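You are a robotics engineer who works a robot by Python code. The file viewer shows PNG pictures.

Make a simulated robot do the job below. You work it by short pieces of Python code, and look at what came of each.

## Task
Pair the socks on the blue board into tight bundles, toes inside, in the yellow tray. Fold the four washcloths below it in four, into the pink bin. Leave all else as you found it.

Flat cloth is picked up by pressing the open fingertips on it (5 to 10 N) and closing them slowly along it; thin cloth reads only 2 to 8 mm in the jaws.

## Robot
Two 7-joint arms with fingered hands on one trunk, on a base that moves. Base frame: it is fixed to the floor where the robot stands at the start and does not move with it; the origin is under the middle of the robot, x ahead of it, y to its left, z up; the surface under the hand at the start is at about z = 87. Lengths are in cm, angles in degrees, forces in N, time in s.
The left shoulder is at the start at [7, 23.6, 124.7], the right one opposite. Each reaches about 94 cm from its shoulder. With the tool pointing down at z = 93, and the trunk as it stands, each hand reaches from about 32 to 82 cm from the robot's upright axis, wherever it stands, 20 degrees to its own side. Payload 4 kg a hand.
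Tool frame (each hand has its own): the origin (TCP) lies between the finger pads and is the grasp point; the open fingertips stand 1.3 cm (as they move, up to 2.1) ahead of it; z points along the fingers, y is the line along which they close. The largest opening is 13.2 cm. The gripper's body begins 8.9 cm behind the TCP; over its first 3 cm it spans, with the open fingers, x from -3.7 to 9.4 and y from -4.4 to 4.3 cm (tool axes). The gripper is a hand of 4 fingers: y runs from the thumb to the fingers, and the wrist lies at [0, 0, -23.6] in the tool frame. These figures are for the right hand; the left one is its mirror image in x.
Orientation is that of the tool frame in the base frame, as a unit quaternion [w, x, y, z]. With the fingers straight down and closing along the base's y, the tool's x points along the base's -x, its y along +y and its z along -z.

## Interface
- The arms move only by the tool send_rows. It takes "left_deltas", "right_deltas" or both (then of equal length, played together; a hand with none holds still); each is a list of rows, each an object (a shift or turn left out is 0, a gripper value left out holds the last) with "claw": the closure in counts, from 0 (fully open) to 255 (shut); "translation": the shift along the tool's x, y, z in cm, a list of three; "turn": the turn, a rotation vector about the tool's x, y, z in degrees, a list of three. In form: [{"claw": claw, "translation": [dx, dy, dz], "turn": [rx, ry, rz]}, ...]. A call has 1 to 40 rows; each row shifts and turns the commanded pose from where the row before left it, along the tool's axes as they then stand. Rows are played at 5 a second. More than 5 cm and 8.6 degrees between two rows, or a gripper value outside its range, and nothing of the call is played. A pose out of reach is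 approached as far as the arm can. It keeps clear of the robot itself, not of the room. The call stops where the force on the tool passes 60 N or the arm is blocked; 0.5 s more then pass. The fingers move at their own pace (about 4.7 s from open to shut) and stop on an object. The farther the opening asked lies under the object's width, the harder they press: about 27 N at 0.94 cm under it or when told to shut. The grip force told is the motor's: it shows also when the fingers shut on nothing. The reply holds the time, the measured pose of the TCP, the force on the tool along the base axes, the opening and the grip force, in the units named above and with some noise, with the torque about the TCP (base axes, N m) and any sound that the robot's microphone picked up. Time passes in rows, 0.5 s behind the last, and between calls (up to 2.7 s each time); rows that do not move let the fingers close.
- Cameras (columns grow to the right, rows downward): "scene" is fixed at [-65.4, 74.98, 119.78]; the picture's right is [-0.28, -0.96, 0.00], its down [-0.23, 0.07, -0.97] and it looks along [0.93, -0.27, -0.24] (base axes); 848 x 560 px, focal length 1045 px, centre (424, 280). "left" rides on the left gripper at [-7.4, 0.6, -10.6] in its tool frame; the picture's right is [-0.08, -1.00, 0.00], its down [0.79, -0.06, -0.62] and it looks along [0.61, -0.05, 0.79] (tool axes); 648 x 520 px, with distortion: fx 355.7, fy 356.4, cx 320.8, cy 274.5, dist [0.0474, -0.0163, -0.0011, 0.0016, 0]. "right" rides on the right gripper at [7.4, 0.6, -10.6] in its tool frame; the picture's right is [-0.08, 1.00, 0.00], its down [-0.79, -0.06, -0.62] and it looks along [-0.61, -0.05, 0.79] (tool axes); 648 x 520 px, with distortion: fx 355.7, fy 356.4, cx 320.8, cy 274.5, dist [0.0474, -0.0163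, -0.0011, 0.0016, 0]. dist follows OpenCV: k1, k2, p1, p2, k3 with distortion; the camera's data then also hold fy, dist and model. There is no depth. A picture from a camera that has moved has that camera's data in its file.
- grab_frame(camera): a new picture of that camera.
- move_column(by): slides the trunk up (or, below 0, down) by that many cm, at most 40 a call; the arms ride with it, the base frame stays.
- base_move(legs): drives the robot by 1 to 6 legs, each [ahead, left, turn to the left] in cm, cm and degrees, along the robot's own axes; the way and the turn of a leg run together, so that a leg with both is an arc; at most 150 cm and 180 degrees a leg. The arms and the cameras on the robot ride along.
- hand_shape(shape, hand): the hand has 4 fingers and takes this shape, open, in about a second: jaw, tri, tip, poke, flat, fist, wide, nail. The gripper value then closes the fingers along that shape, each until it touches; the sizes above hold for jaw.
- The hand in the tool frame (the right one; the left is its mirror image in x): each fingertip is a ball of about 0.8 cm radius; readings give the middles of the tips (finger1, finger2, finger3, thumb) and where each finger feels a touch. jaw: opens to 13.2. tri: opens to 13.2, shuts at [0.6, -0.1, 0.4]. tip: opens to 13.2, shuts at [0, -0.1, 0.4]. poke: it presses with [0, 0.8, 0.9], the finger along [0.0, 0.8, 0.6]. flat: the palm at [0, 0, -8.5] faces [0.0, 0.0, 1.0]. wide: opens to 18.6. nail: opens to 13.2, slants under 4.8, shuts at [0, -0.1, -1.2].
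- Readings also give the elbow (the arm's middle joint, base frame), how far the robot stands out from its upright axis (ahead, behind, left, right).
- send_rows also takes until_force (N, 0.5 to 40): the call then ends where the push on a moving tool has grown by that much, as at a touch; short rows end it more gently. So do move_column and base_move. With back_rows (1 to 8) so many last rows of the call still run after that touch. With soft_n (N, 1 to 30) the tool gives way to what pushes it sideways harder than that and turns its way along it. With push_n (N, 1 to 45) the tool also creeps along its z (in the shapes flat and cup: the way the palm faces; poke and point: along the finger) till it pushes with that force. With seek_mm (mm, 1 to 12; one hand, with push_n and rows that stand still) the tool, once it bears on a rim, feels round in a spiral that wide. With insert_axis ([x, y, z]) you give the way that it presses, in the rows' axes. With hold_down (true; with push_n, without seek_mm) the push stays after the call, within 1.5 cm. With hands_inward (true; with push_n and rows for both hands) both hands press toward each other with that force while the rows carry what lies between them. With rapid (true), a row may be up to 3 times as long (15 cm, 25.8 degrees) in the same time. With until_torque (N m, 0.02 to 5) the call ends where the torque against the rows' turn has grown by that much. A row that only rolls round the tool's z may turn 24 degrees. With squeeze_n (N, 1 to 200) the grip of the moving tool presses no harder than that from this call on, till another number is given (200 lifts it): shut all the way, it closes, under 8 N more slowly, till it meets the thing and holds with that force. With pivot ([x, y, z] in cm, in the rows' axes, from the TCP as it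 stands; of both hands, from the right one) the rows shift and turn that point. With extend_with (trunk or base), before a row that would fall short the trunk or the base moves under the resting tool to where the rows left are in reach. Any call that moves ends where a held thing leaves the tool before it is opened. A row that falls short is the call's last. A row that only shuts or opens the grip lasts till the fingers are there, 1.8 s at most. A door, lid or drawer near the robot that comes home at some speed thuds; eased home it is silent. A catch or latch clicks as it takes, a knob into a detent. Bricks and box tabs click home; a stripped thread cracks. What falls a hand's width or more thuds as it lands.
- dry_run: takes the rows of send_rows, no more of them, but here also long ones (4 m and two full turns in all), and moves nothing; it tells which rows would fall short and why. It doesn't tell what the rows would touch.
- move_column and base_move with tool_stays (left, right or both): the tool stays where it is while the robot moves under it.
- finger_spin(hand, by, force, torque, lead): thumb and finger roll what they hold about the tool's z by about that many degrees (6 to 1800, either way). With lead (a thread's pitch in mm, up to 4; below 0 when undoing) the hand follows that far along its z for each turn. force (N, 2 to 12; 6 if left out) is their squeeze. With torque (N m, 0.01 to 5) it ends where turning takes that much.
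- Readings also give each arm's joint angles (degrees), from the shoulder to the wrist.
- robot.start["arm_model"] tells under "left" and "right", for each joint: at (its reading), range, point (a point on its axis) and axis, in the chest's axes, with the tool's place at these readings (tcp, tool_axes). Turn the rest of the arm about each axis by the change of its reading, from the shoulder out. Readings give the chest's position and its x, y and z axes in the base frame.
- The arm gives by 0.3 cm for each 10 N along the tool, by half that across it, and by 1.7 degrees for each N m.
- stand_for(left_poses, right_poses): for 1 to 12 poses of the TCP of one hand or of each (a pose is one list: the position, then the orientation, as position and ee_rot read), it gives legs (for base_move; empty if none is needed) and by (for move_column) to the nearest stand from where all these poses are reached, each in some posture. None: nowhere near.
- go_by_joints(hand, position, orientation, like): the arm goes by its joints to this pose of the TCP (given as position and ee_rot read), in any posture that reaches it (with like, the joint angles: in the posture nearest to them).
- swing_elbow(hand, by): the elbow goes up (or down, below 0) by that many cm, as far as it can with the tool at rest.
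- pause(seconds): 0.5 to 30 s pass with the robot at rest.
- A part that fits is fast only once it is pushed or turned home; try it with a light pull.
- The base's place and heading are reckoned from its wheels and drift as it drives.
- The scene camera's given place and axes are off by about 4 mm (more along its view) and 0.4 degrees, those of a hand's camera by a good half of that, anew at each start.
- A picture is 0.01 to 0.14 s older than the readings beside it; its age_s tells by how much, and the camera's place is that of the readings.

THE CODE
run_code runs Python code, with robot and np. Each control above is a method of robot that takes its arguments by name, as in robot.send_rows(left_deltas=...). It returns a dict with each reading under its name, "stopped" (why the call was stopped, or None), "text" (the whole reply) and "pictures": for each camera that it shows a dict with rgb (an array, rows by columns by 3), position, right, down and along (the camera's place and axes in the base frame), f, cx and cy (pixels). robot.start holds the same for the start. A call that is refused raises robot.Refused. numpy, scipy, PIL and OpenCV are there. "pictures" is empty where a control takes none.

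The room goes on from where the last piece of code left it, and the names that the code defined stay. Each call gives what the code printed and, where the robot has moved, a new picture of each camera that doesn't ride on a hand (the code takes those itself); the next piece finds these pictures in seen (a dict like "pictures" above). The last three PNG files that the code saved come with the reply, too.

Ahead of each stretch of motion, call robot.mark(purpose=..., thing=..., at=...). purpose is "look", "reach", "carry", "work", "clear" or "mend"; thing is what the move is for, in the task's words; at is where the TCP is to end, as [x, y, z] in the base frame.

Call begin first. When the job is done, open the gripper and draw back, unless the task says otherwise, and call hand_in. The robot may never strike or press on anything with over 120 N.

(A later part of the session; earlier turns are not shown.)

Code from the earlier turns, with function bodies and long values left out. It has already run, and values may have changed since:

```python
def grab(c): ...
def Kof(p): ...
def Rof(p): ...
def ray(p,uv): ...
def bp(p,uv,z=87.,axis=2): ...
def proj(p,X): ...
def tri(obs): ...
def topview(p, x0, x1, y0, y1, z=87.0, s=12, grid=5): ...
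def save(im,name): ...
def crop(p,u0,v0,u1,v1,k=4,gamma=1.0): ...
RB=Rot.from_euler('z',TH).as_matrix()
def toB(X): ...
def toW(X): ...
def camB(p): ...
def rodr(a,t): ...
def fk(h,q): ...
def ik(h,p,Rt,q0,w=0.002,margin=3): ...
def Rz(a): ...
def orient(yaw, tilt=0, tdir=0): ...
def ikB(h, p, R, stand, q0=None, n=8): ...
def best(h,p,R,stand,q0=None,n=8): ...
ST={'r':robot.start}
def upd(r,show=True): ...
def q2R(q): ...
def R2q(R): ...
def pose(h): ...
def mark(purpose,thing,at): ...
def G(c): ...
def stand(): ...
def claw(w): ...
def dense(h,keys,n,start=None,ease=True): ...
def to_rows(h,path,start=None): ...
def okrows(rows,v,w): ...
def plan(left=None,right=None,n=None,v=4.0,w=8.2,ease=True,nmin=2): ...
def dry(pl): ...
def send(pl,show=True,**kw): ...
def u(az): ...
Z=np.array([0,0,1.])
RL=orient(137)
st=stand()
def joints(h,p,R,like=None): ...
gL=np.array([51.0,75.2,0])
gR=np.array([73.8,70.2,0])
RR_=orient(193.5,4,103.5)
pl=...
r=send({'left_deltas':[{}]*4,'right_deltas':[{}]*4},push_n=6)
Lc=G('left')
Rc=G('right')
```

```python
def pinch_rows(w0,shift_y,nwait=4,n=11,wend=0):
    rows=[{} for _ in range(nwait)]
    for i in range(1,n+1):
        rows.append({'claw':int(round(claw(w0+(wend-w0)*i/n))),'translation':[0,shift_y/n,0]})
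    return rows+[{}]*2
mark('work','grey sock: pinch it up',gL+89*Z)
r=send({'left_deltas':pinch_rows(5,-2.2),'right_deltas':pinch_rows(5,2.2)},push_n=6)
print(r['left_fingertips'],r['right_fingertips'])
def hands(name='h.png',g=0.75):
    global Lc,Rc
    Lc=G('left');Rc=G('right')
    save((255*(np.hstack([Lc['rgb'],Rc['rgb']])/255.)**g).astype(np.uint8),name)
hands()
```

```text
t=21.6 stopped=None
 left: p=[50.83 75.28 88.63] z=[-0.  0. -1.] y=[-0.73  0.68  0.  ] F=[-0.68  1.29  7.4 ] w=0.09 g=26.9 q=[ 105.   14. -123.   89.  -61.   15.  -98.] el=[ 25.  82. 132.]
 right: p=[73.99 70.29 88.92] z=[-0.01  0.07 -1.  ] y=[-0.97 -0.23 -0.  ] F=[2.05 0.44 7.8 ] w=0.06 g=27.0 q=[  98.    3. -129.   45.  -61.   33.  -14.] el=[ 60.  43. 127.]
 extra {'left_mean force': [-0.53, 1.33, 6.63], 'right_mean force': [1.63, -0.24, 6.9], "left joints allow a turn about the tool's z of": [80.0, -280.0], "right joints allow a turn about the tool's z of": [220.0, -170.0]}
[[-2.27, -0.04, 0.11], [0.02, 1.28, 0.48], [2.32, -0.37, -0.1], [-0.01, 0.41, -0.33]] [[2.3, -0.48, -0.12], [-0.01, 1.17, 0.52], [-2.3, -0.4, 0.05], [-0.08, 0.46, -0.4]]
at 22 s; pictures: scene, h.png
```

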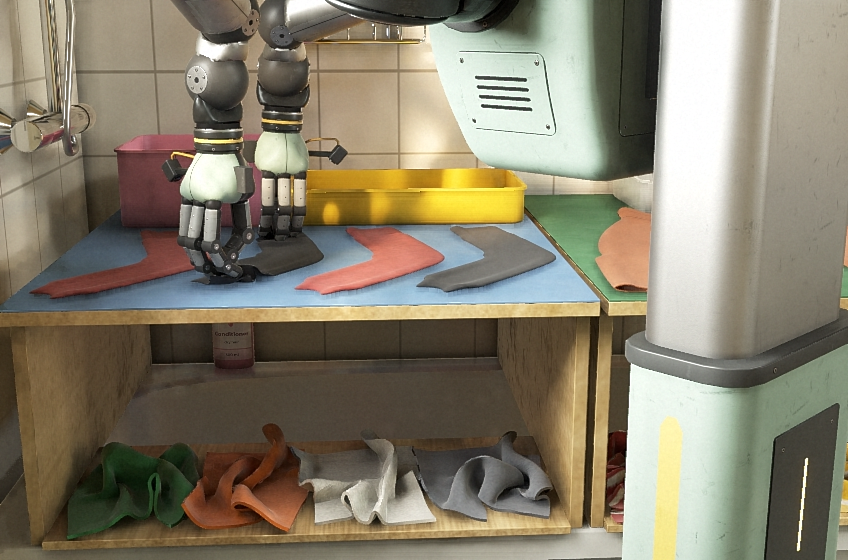

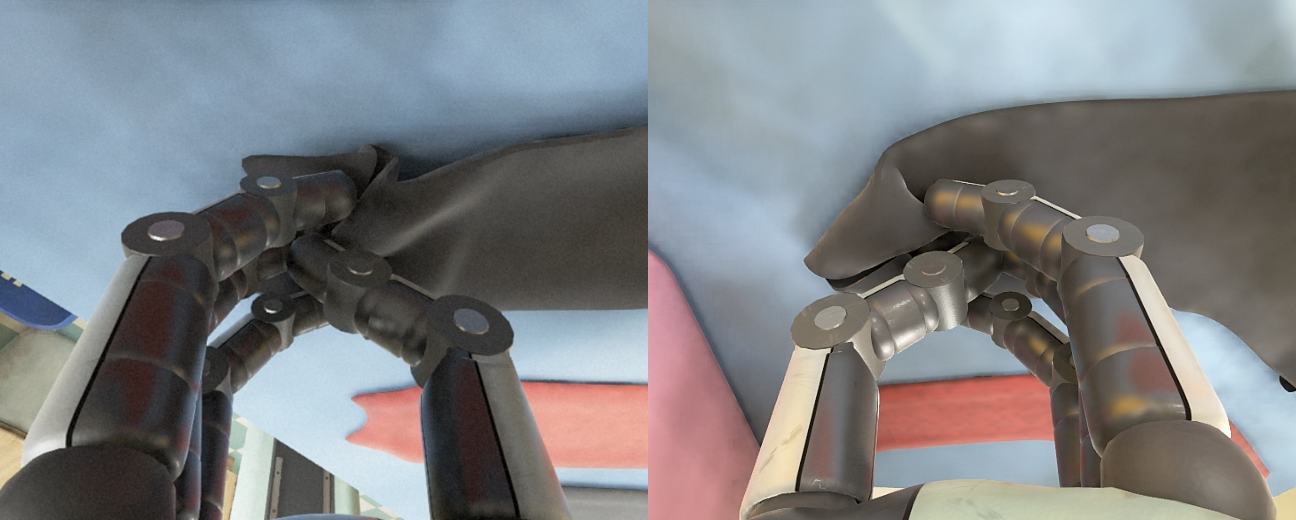

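```python
mark('carry','grey sock',gL+[0,-3,102])
pl=plan(left=[(0.5,gL+[0,0,95],None,None),(1,gL+[0,-2,102],None,None)],right=[(0.5,gR+[0,0,95],None,None),(1,gR+[0,-2,102],None,None)],v=2.2)
r=send(pl)
print(r['left_fingertips'],r['right_fingertips'])
hands()
S1=G('scene');save(crop(S1,100,130,460,320,3,0.75),'s.png')
```

```text
t=23.0 stopped=stopped in row 4 (left hand): the held thing left the tool; the commanded pose is now the measured one
 left: p=[50.94 75.3  92.47] z=[-0.  0. -1.] y=[-0.73  0.68  0.  ] F=[-0.45  0.21  0.1 ] w=0.0 g=27.0 q=[ 109.   14. -121.   90.  -64.   18.  -98.] el=[ 25.  82. 134.]
 right: p=[73.72 70.31 92.51] z=[-0.01  0.07 -1.  ] y=[-0.97 -0.23 -0.  ] F=[-0.06 -0.22  0.2 ] w=0.0 g=27.0 q=[ 101.    4. -128.   48.  -64.   34.  -14.] el=[ 60.  42. 130.]
 extra {"left joints allow a turn about the tool's z of": [80.0, -280.0], "right joints allow a turn about the tool's z of": [210.0, -170.0], 'stopped in row 4 (left hand)': 'the held thing left the tool; the commanded pose is now the measured one'}
[[-2.32, -0.74, -0.05], [0.03, 1.42, 0.76], [2.33, -0.62, -0.1], [0.03, 0.66, -0.25]] [[2.36, -0.76, -0.06], [0.0, 1.27, 0.75], [-2.32, -0.71, -0.13], [0.02, 0.51, -0.3]]
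at 24 s; pictures: scene, h.png, s.png
```

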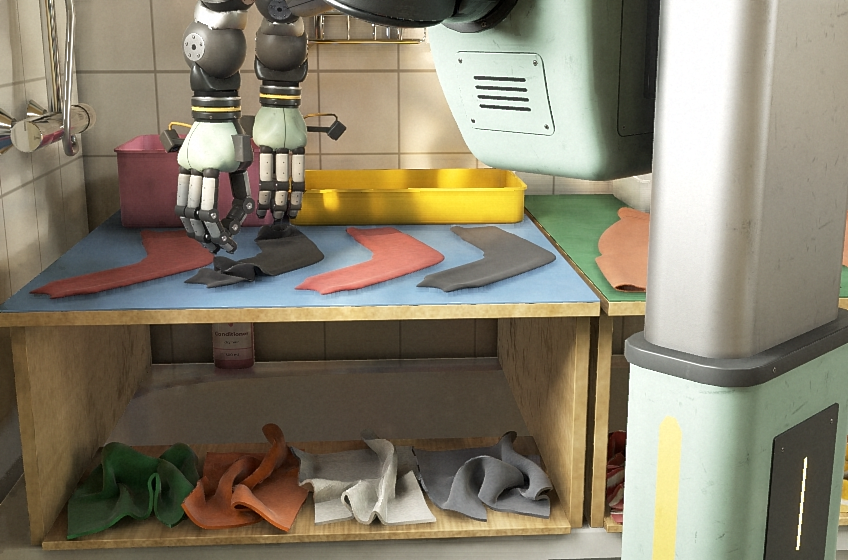

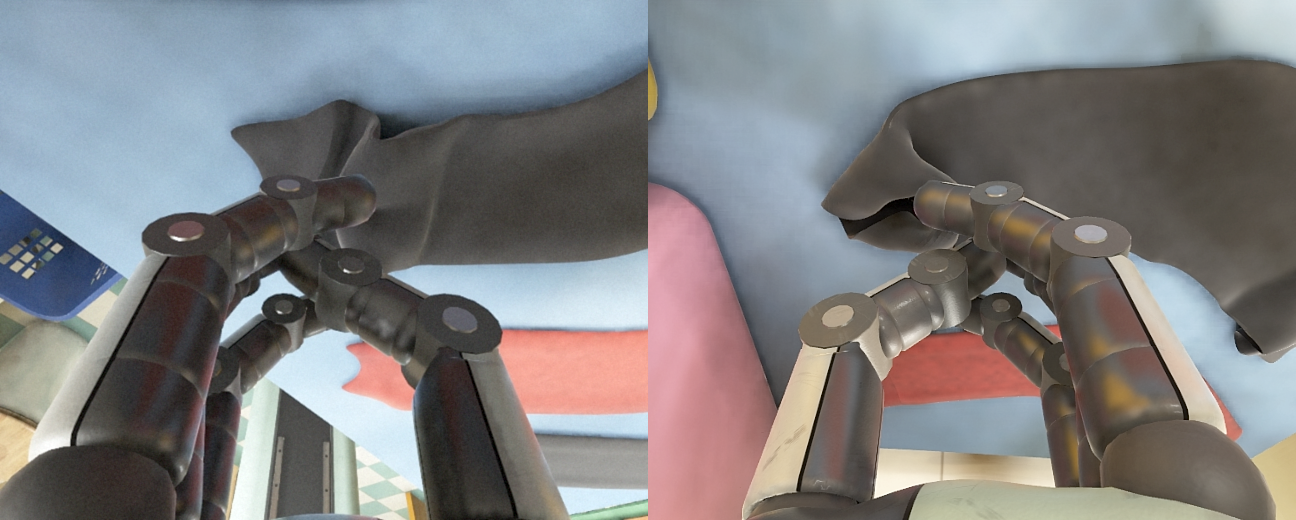

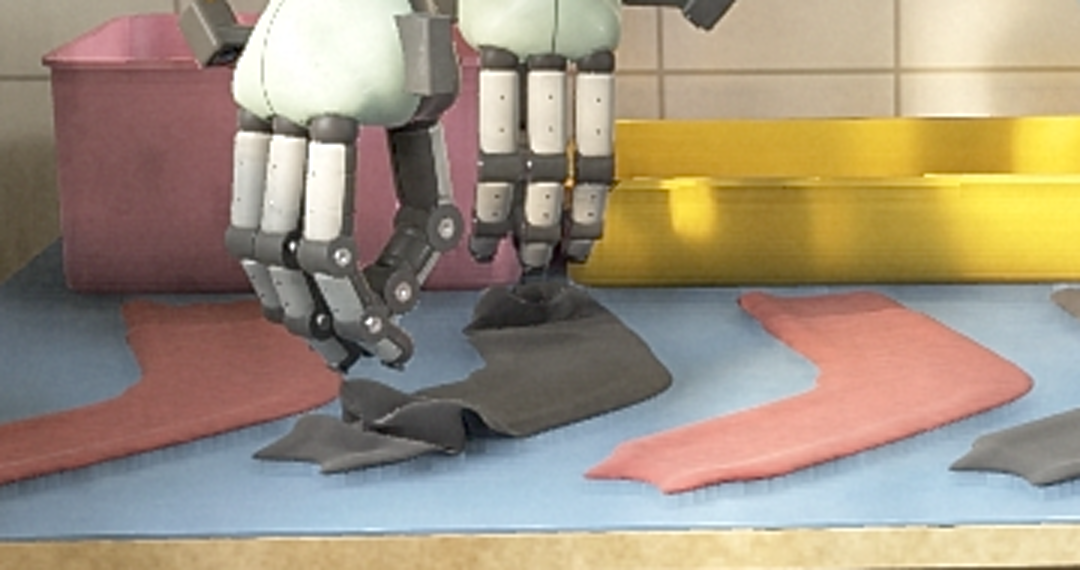

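```python
hands()
save(crop(Lc,150,60,560,380,3,0.55),'l.png');save(crop(Rc,120,40,530,360,3,0.55),'r.png')
S1=G('scene');save(crop(S1,170,190,340,300,7,0.6),'s.png')
```

```text
at 24 s; pictures: l.png, r.png, s.png
```

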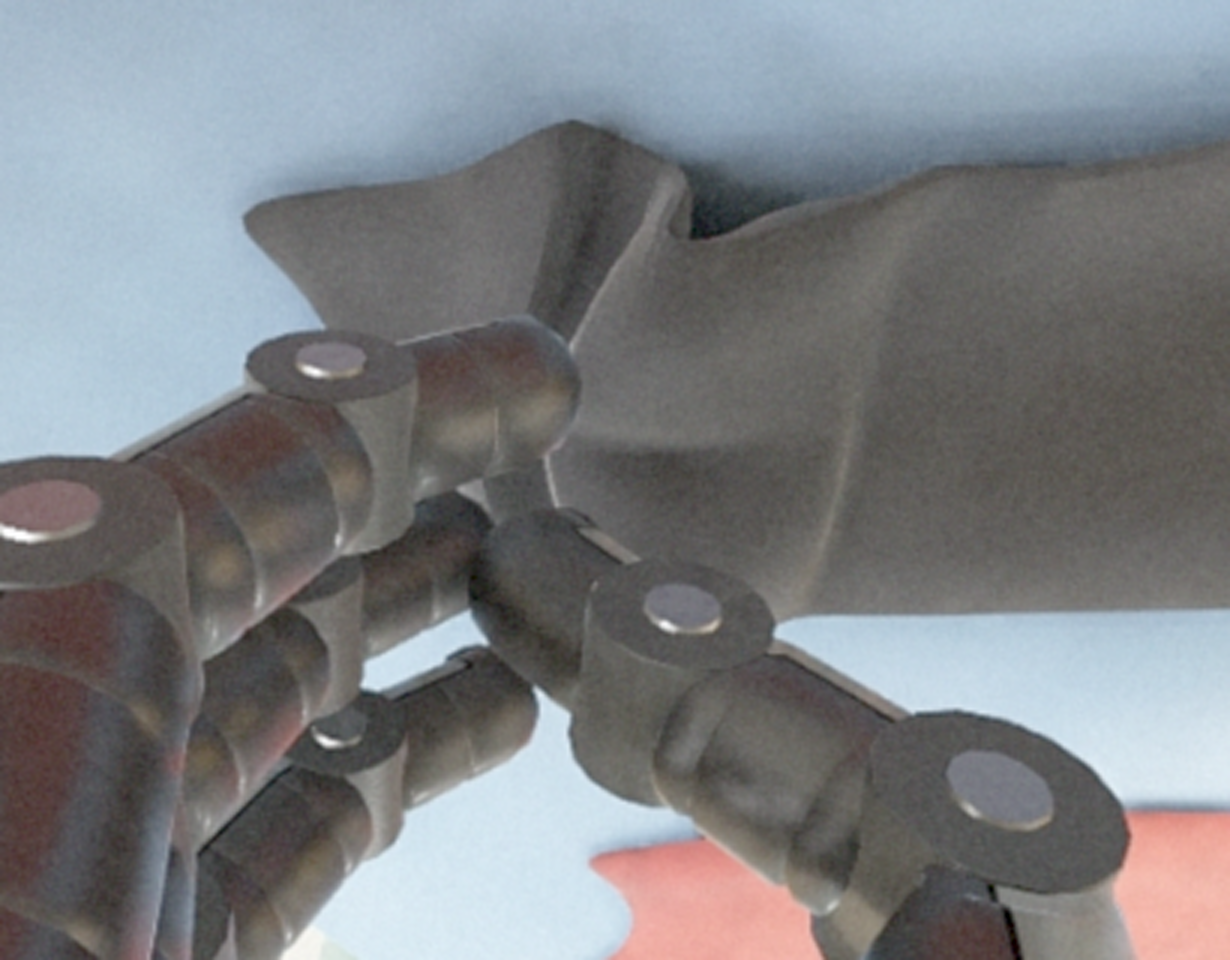

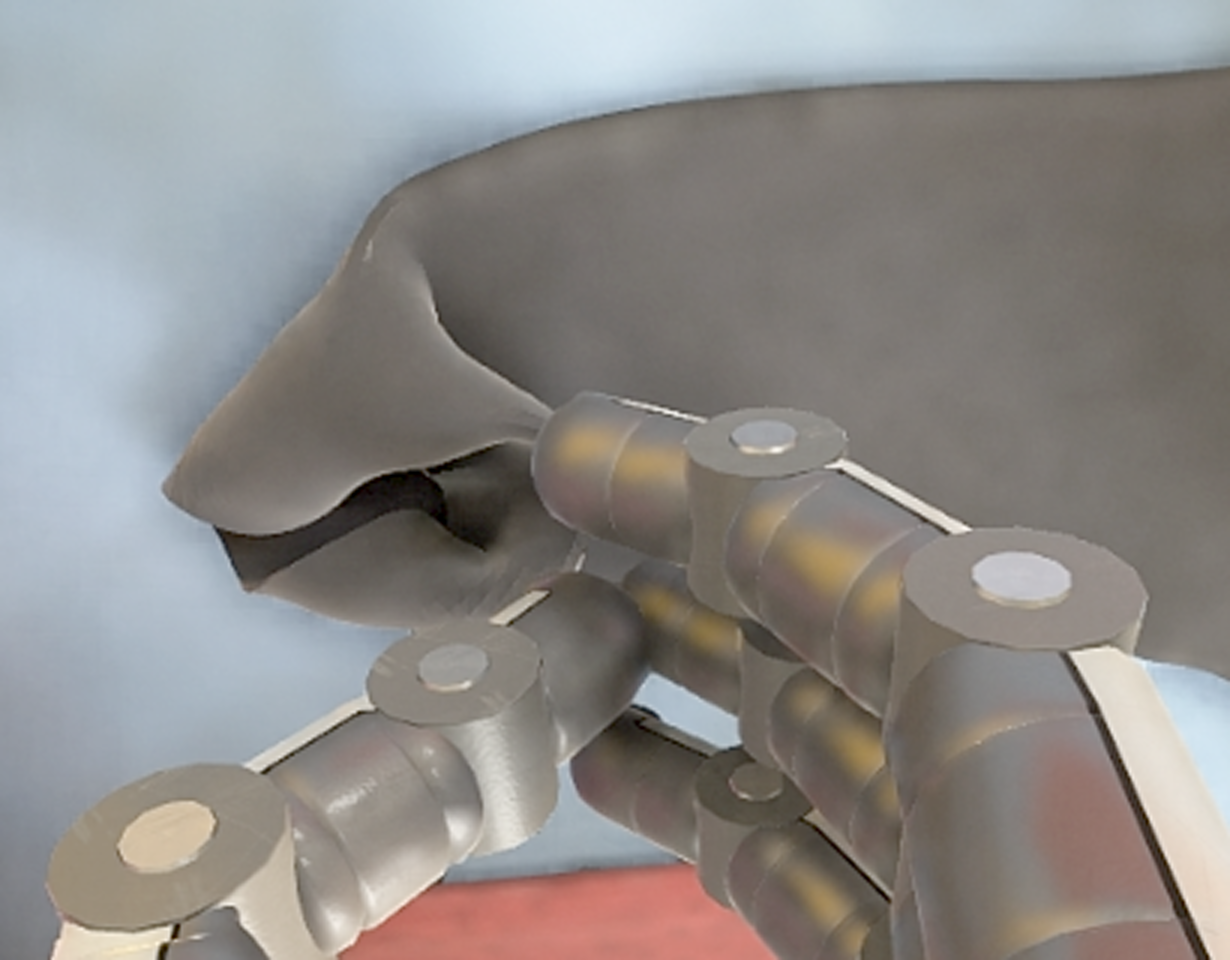

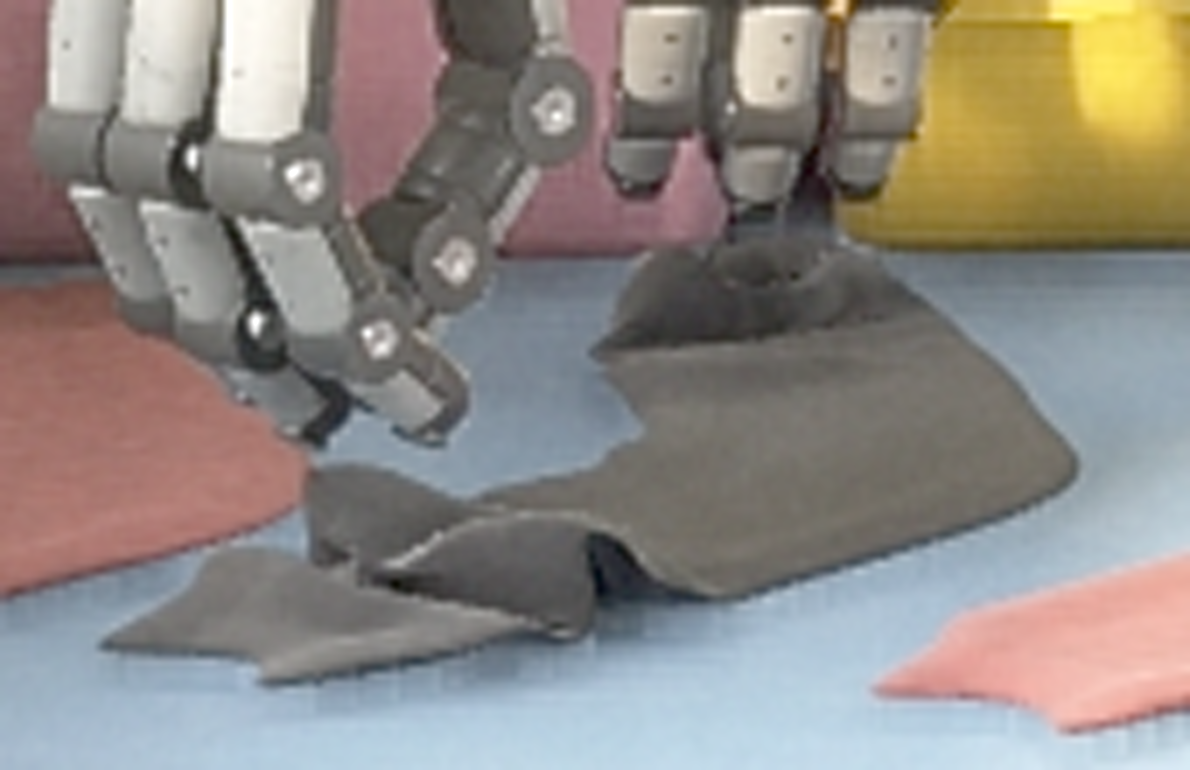

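```python
def gam(im,g): return (255*(im/255.)**g).astype(np.uint8)
save(gam(np.hstack([topview(Lc,38,72,58,92,87.7,s=18),topview(Rc,56,90,55,89,87.7,s=18)]),0.65),'top.png')
def tips(h):
    p,R=pose(h); return np.array(ST['r'][h+'_fingertips'])@R.T+p
print(tips('left'),tips('right'))
print(ST['r']['text'])
```

```text
[[53.06 76.5  92.52]
 [49.88 76.25 91.71]
 [49.81 73.17 92.57]
 [50.43 75.73 92.72]] [[75.01 68.19 92.4 ]
 [72.47 70.06 91.76]
 [73.87 72.71 92.81]
 [73.23 70.15 92.81]]
t: 23.0
left_position: [65.59, 62.95, 92.47]
left_ee_rot: [0.0, -0.301, 0.954, 0.001]
left_wrist_force: [-0.4, 0.3, 0.1]
left_ft_torque: [-0.05, -0.07, 0.0]
left_gripper_width: 0.0
left_grasp_force: 27.0
left_shape: jaw
left_fingertips: [[-2.32, -0.74, -0.05], [0.03, 1.42, 0.76], [2.33, -0.62, -0.1], [0.03, 0.66, -0.25]]
left_joint angles: [109.2, 14.4, -121.1, 90.2, -63.9, 18.2, -98.1]
left_elbow: [41.09, 74.58, 134.5]
right_position: [86.82, 53.29, 92.51]
right_ee_rot: [-0.026, 0.715, -0.698, -0.025]
right_wrist_force: [-0.1, -0.2, 0.2]
right_ft_torque: [0.03, -0.03, -0.01]
right_gripper_width: 0.0
right_grasp_force: 27.0
right_shape: jaw
right_fingertips: [[2.36, -0.76, -0.06], [0.0, 1.27, 0.75], [-2.32, -0.71, -0.13], [0.02, 0.51, -0.3]]
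right_joint angles: [101.4, 3.6, -127.7, 47.8, -63.8, 33.6, -13.9]
right_elbow: [67.4, 28.69, 129.79]
left joints allow a turn about the tool's z of: [80.0, -280.0]
right joints allow a turn about the tool's z of: [210.0, -170.0]
trunk travel left (down, up): [-72.7, 21.3]
robot x, y, heading: [19.71, 29.41, 27.9]
stands out: [75.0, 29.0, 37.0, 32.0]
chest position: [20.29, 29.95, 124.73]
chest axes: [[0.8823, 0.4707, -0.0042], [-0.4707, 0.8823, -0.0001], [0.0036, 0.002, 1.0]]
stopped in row 4 (left hand): the held thing left the tool; the commanded pose is now the measured one
at 24 s; pictures: top.png
```

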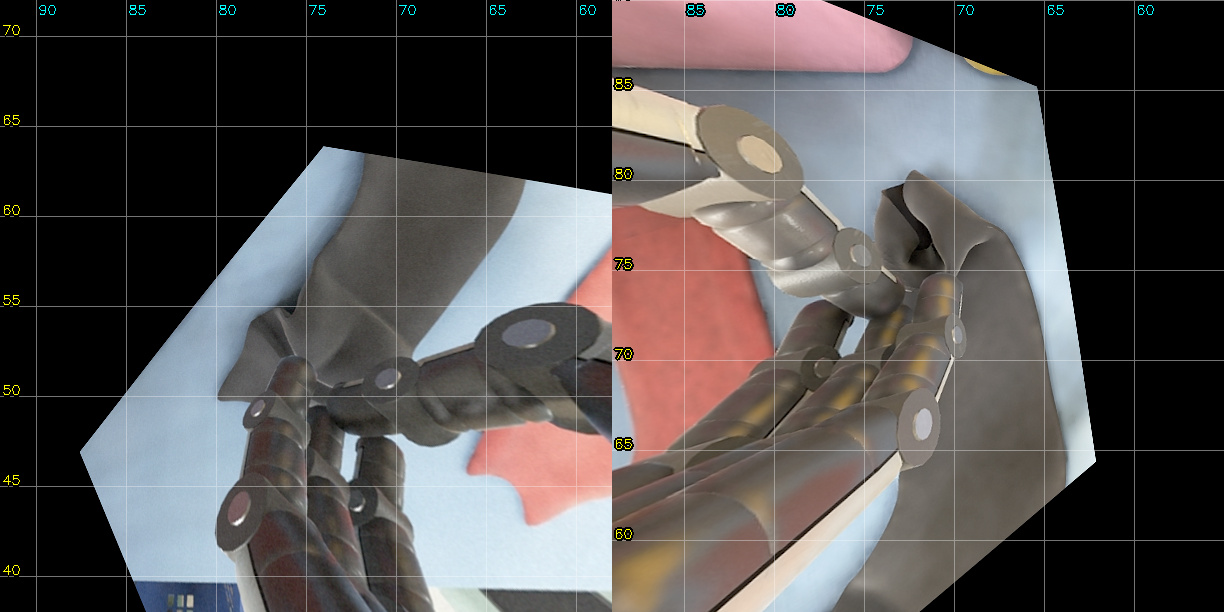

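```python
mark('mend','grey sock: grip the toe again',[53,74,89])
c0=np.array([52.4,74.6,0])
pl=plan(left=[(0.75,c0+91.5*Z,RL,claw(7)),(1,c0+89.0*Z,RL,claw(7))],n=17,ease=False)
r=send(pl,show=False)
r=send({'left_deltas':[{}]*4},push_n=6)
Lc0=G('left')
r=send({'left_deltas':pinch_rows(7,-2.0,nwait=0,n=22,wend=0.9)},push_n=6,squeeze_n=8)
print(r['left_fingertips'])
Lc=G('left')
save(gam(np.hstack([Lc0['rgb'],Lc['rgb']]),0.6),'h.png')
save(crop(Lc,150,60,560,380,3,0.55),'l.png')
```

```text
t=28.8 stopped=None
 left: p=[52.47 74.56 88.69] z=[ 0. -0. -1.] y=[-0.73  0.68 -0.  ] F=[-1.22 -0.06  6.8 ] w=6.94 g=0.1 q=[ 105.   11. -122.   86.  -62.   16.  -99.] el=[ 27.  81. 132.]
 right: p=[73.74 70.36 92.55] z=[-0.01  0.07 -1.  ] y=[-0.97 -0.23 -0.  ] F=[-0.1  -0.02  0.3 ] w=0.0 g=2.8 q=[ 101.    3. -128.   47.  -64.   34.  -14.] el=[ 60.  42. 130.]
 extra {'left_mean force': [-0.65, -0.05, 3.32], 'right_mean force': [-0.14, -0.06, 0.31], "left joints allow a turn about the tool's z of": [80.0, -280.0]}
t=34.5 stopped=None
 left: p=[53.87 73.27 88.55] z=[-0.  0. -1.] y=[-0.73  0.68  0.  ] F=[-0.68  0.78  7.3 ] w=1.24 g=8.2 q=[ 104.    8. -122.   82.  -62.   17.  -98.] el=[ 28.  79. 132.]
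 right: p=[73.76 70.31 92.56] z=[-0.01  0.07 -1.  ] y=[-0.97 -0.23 -0.  ] F=[ 0.2  -0.47  0.2 ] w=0.0 g=3.0 q=[ 101.    3. -128.   48.  -64.   34.  -14.] el=[ 60.  42. 130.]
 extra {'left_mean force': [-0.68, 1.31, 6.58], 'right_mean force': [0.19, -0.36, 0.09], "left joints allow a turn about the tool's z of": [90.0, -280.0]}
[[-2.3, 1.14, 0.35], [0.02, 1.29, 0.44], [2.41, 1.22, 0.4], [0.04, -0.98, 0.14]]
at 35 s; pictures: scene, h.png, l.png
```

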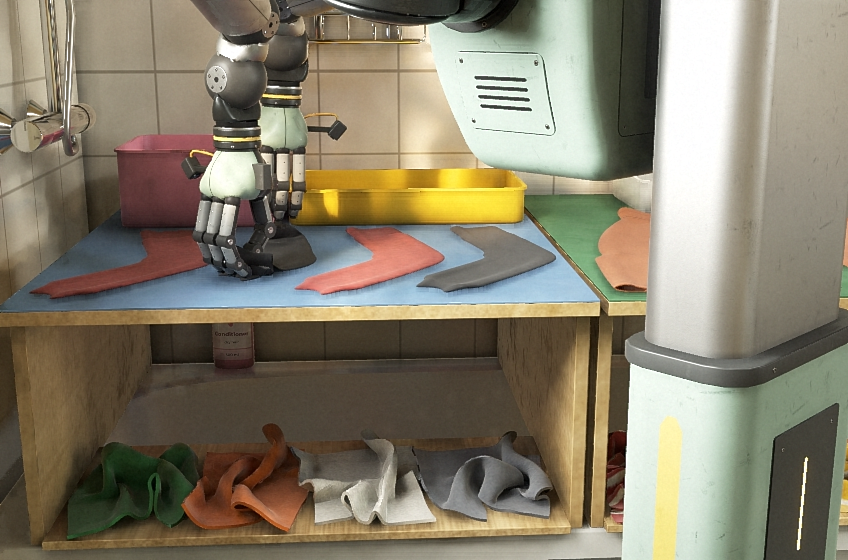

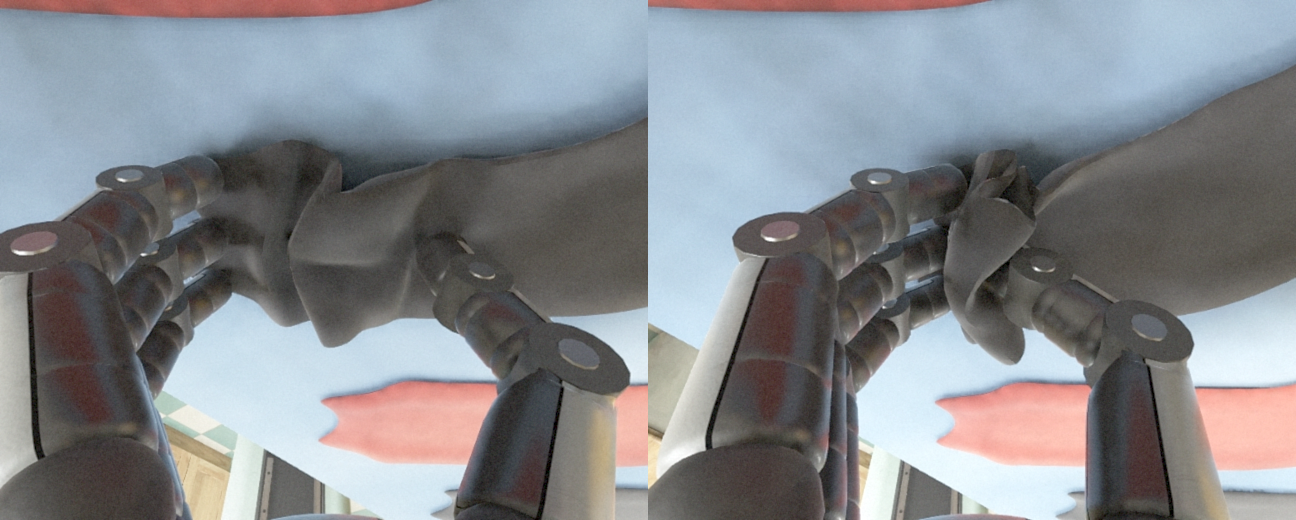

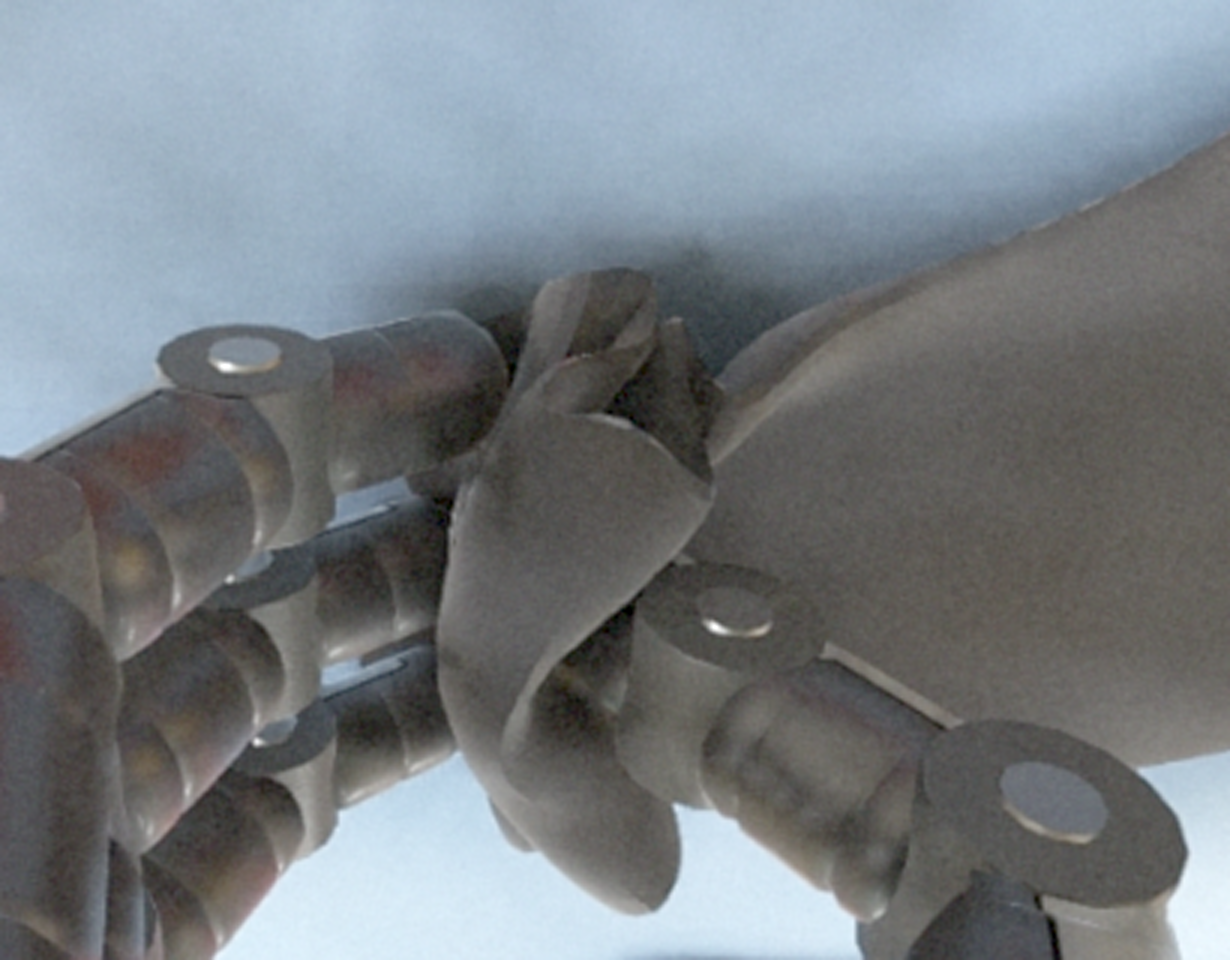

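```python
mark('mend','grey sock: grip the cuff again',[72,70,89])
c0=np.array([73.6,70.1,0])
pl=plan(right=[(0.75,c0+91.8*Z,RR_,claw(6.5)),(1,c0+89.2*Z,RR_,claw(6.5))],n=16,ease=False)
r=send(pl,show=False)
r=send({'right_deltas':[{}]*3},push_n=6)
Rc0=G('right')
r=send({'right_deltas':pinch_rows(6.5,1.5,nwait=0,n=20,wend=0.4)},push_n=6,squeeze_n=8)
print(r['right_fingertips'])
Rc=G('right')
save(gam(np.hstack([Rc0['rgb'],Rc['rgb']]),0.6),'h.png')
```

```text
t=41.4 stopped=None
 left: p=[53.87 73.26 88.55] z=[-0.  0. -1.] y=[-0.73  0.68  0.  ] F=[-0.27  1.27  7.5 ] w=1.18 g=7.8 q=[ 104.    8. -122.   82.  -62.   17.  -98.] el=[ 28.  79. 132.]
 right: p=[73.57 70.12 89.06] z=[-0.02  0.07 -1.  ] y=[-0.97 -0.23  0.  ] F=[ 0.5  -0.91  5.1 ] w=6.45 g=0.1 q=[  98.    3. -128.   46.  -62.   32.  -14.] el=[ 60.  43. 128.]
 extra {'left_mean force': [-0.1, 1.23, 6.69], 'right_mean force': [0.27, -0.94, 3.81], "right joints allow a turn about the tool's z of": [210.0, -170.0]}
t=46.6 stopped=None
 left: p=[53.87 73.26 88.55] z=[-0.  0. -1.] y=[-0.73  0.68  0.  ] F=[-0.01  1.02  6.9 ] w=1.18 g=8.1 q=[ 104.    8. -122.   82.  -62.   17.  -98.] el=[ 28.  79. 132.]
 right: p=[71.91 69.77 88.91] z=[-0.02  0.07 -1.  ] y=[-0.97 -0.23  0.  ] F=[-1.29 -0.17  6.  ] w=1.15 g=8.2 q=[  99.    6. -125.   52.  -62.   28.  -11.] el=[ 61.  42. 128.]
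 extra {'left_mean force': [0.21, 1.0, 6.82], 'right_mean force': [-1.24, 0.33, 6.37], "right joints allow a turn about the tool's z of": [200.0, -180.0]}
[[2.3, 1.2, 0.34], [-0.01, 1.22, 0.4], [-2.37, 1.09, 0.38], [0.05, -0.91, 0.08]]
at 47 s; pictures: scene, h.png
```

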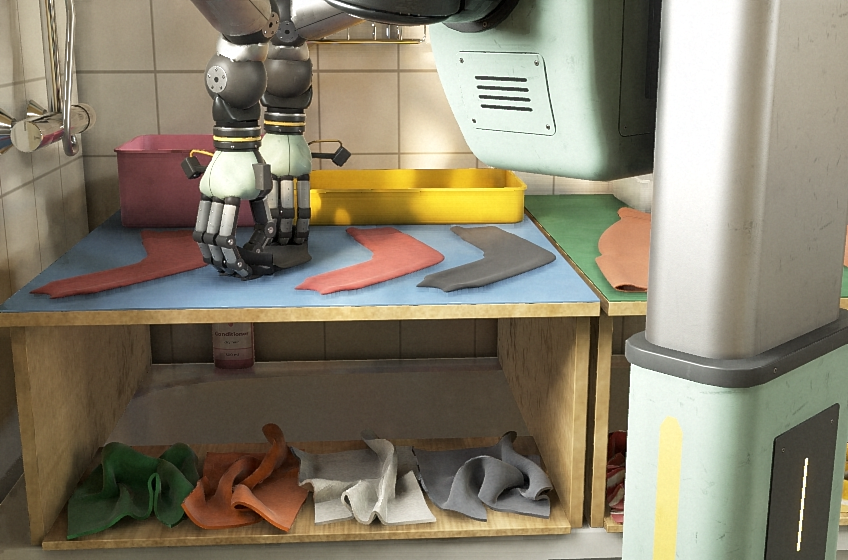

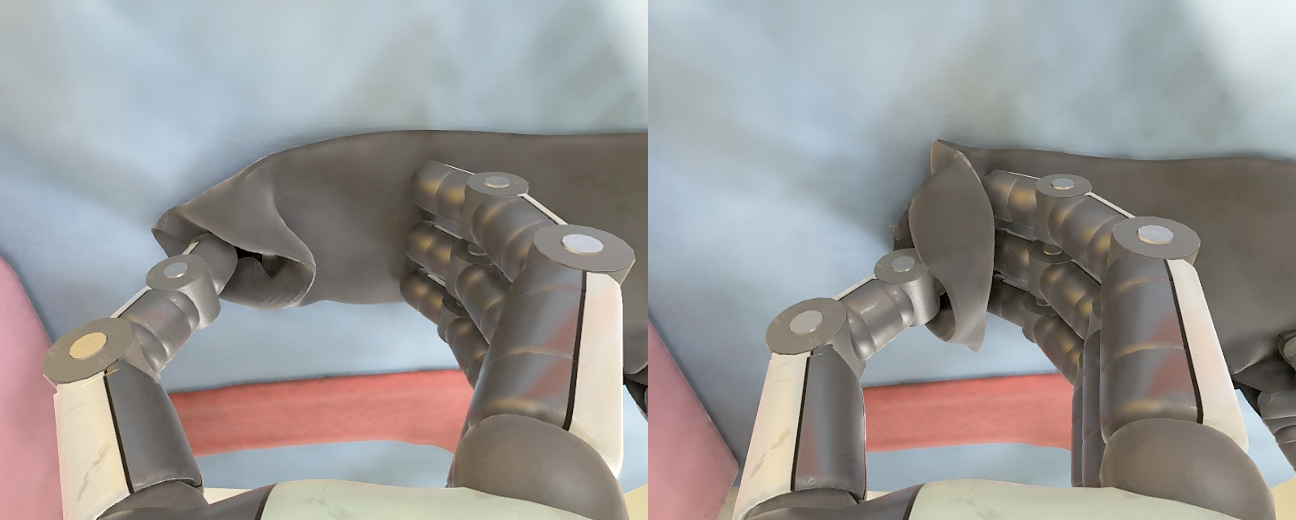

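```python
pL,RL0=pose('left');pR,RR0=pose('right');gL=pL*[1,1,0];gR=pR*[1,1,0]
mark('carry','grey sock onto its mate',gL+[0,-33,100])
RLt=orient(137,10,-43)
pl=plan(left=[(0.25,gL+[0,-0.5,97],None,None),(0.5,gL+[0,-9,102],None,None),(1,gL+[0,-34,100],RLt,None)],right=[(0.25,gR+[0,-0.5,97],None,None),(0.5,gR+[0,-9,102],None,None),(1,gR+[0,-34,100],orient(193.5),None)],v=3.2)
for k in pl:
    for x in pl[k]: x.pop('claw')
d=dry(pl)
if 'every row' in d['text']:
    r=send(pl)
    hands(g=0.65)
    S1=G('scene');save(crop(S1,300,130,620,320,4,0.7),'s.png')
```

```text
n 19 every row is in reach
left fingertips at the last pose, as now bent (base frame): [[62.1, 29.3, 99.2], [60.1, 28.1, 99.2], [58.3, 26.7, 99.2], [61.3, 26.3, 99.9]]
right fingertips at the last pose, as now bent (base frame): [[76.8, 17.6, 99.4], [76.8, 19.9, 99.3], [77.0, 22.2, 99.3], [78.9, 20.0, 99.6]]
t=52.0 stopped=None
 left: p=[53.76 39.19 99.76] z=[ 0.13 -0.12 -0.98] y=[-0.72  0.67 -0.17] F=[ 0.02 -0.1   0.3 ] w=0.84 g=0.6 q=[112. -14. -98.  97. -65.  14. -58.] el=[ 34.  67. 137.]
 right: p=[72.15 35.72 99.64] z=[-0.  0. -1.] y=[-0.97 -0.23  0.  ] F=[0.61 0.03 0.  ] w=0.47 g=0.9 q=[ 128.   60. -127.  114.  -80.   15.  -14.] el=[ 65.   8. 135.]
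 extra {"left joints allow a turn about the tool's z of": [120.0, -230.0], "right joints allow a turn about the tool's z of": [180.0, -160.0]}
at 52 s; pictures: scene, h.png, s.png
```

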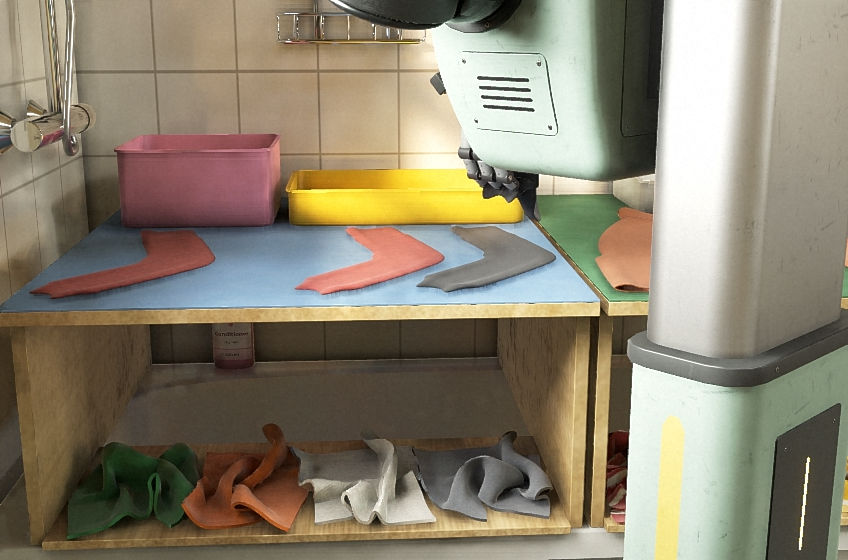

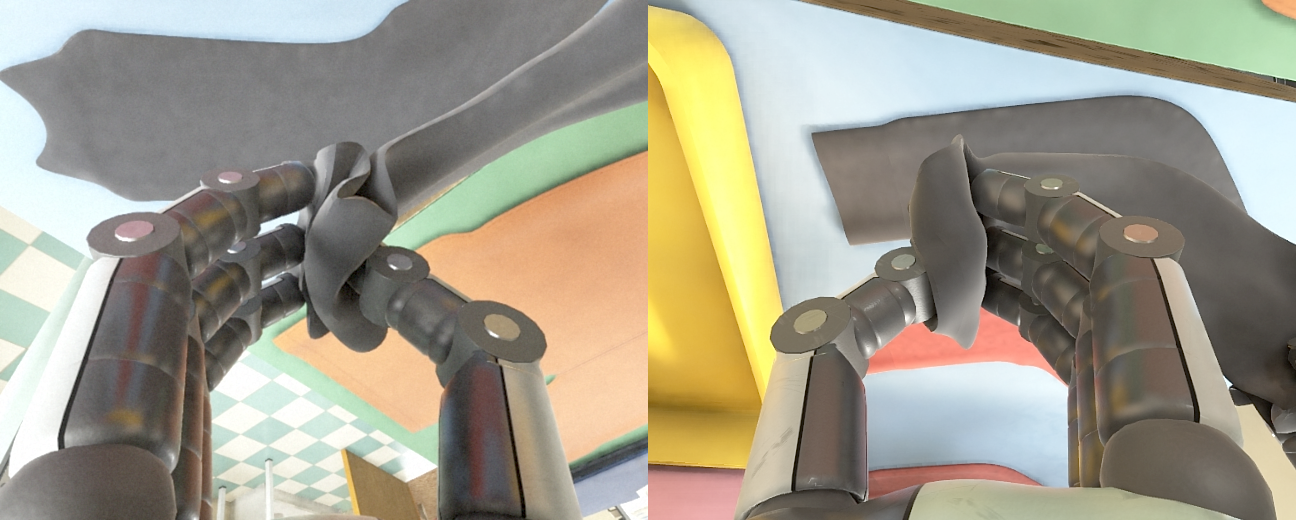

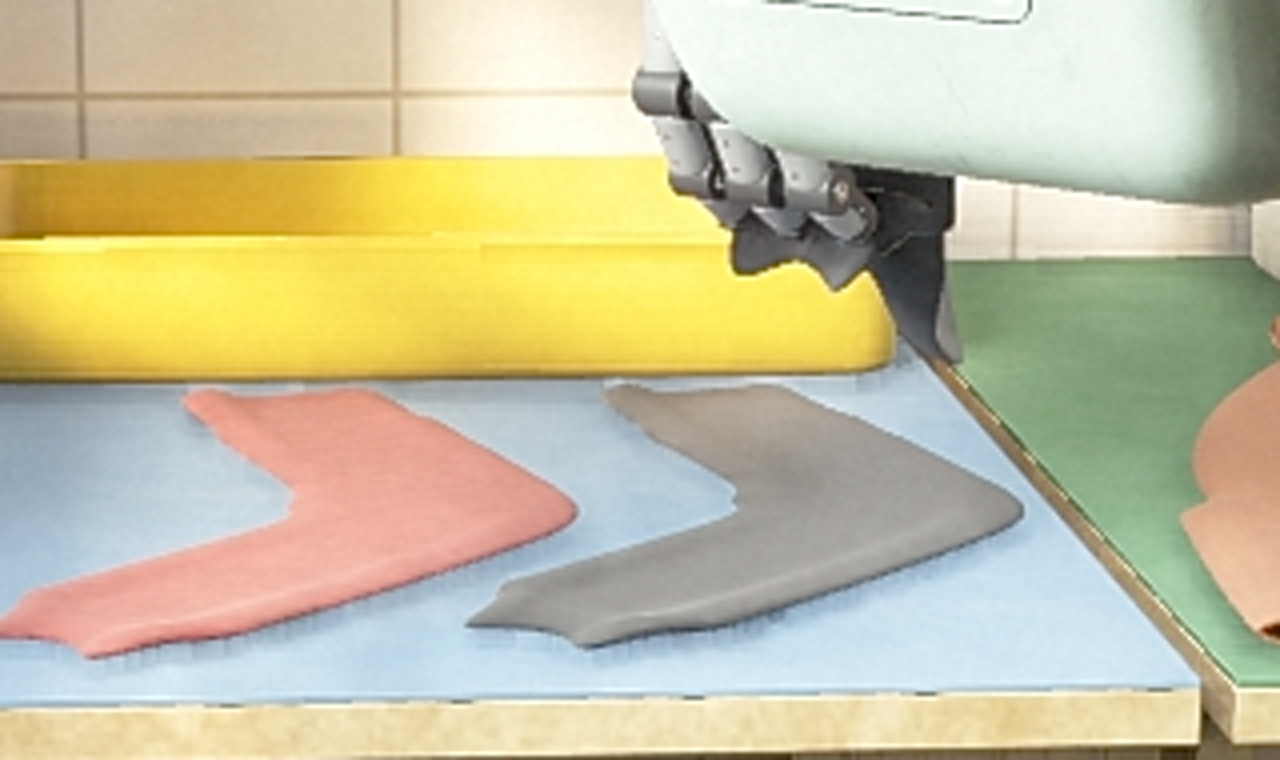

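```python
save(gam(np.hstack([topview(Lc,38,88,22,62,87.8,s=15),topview(Rc,38,88,22,62,87.8,s=15)]),0.8),'top.png')
print(bp(S1,(537,219),61,axis=0),bp(S1,(556,257),87.8))
```

```text
[61.   34.05 93.22] [60.98 31.24 87.8 ]
at 52 s; pictures: top.png
```

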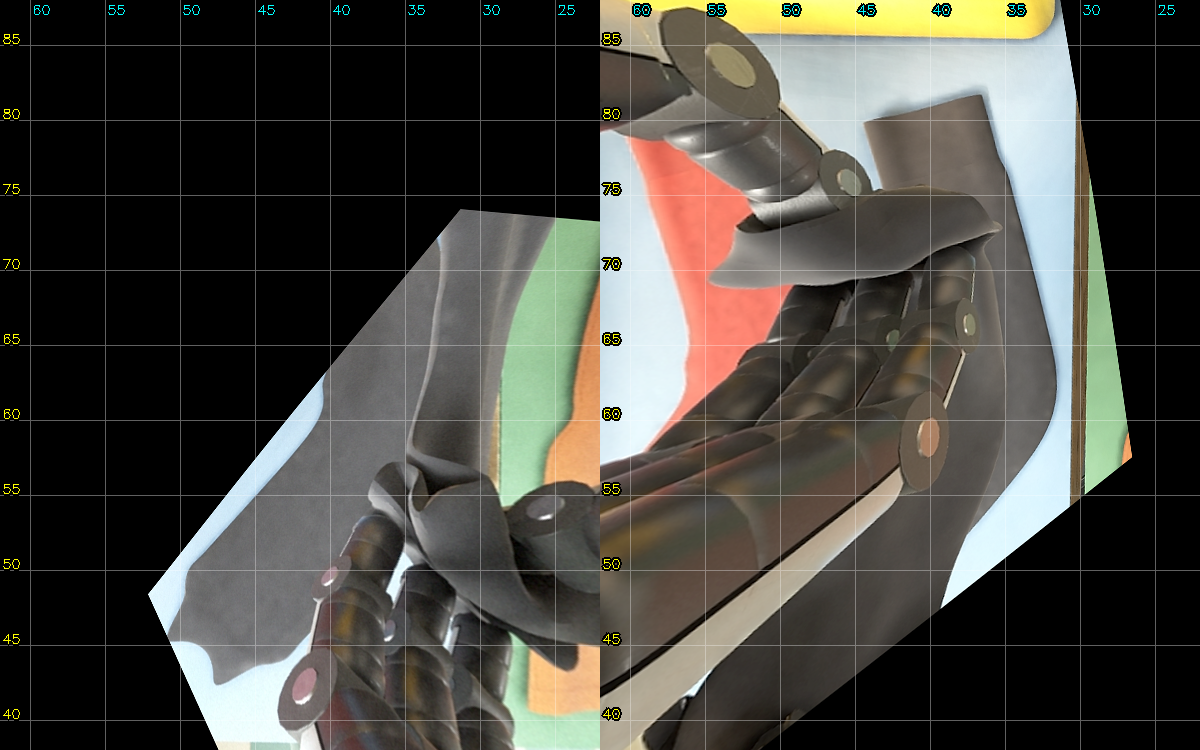

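```python
def noclaw(pl):
    for k in pl:
        for x in pl[k]: x.pop('claw',None)
    return pl
tL=np.array([53.1,41.4,0]);tR=np.array([71.6,38.4,0])
mark('carry','grey sock onto its mate',tL+89.5*Z)
pl=noclaw(plan(left=[(0.45,[53.3,37.2,94.6],orient(137,8,-43),None),(0.75,[53.2,40,92],orient(137,3,-43),None),(1,tL+89.8*Z,orient(137),None)],right=[(0.45,[71.8,34.2,94.6],None,None),(0.75,[71.7,37,92],None,None),(1,tR+89.9*Z,None,None)],v=1.6))
d=dry(pl)
if 'every row' in d['text']:
    r=send(pl)
    hands(g=0.65)
    S1=G('scene');save(crop(S1,300,130,620,320,4,0.7),'s.png')
```

```text
n 12 every row is in reach
left fingertips at the last pose, as now bent (base frame): [[61.8, 31.7, 89.3], [59.9, 30.4, 89.2], [58.1, 29.1, 89.3], [61.3, 28.4, 89.5]]
right fingertips at the last pose, as now bent (base frame): [[77.0, 20.3, 89.5], [77.0, 22.6, 89.3], [77.0, 24.9, 89.4], [79.0, 22.7, 89.6]]
t=55.5 stopped=None
 left: p=[53.15 41.48 89.79] z=[ 0.  0. -1.] y=[-0.73  0.69 -0.  ] F=[-0.25 -0.26  0.  ] w=0.62 g=0.5 q=[ 105.  -23. -110.   88.  -65.   15.  -62.] el=[ 37.  63. 132.]
 right: p=[71.6  38.48 89.9 ] z=[-0.  0. -1.] y=[-0.97 -0.23 -0.  ] F=[ 0.32 -0.54 -0.1 ] w=0.47 g=1.1 q=[ 114.   55. -129.  111.  -67.    6.  -11.] el=[ 67.  12. 132.]
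 extra {"left joints allow a turn about the tool's z of": [0.0, -240.0], "right joints allow a turn about the tool's z of": [180.0, -160.0]}
at 56 s; pictures: scene, h.png, s.png
```

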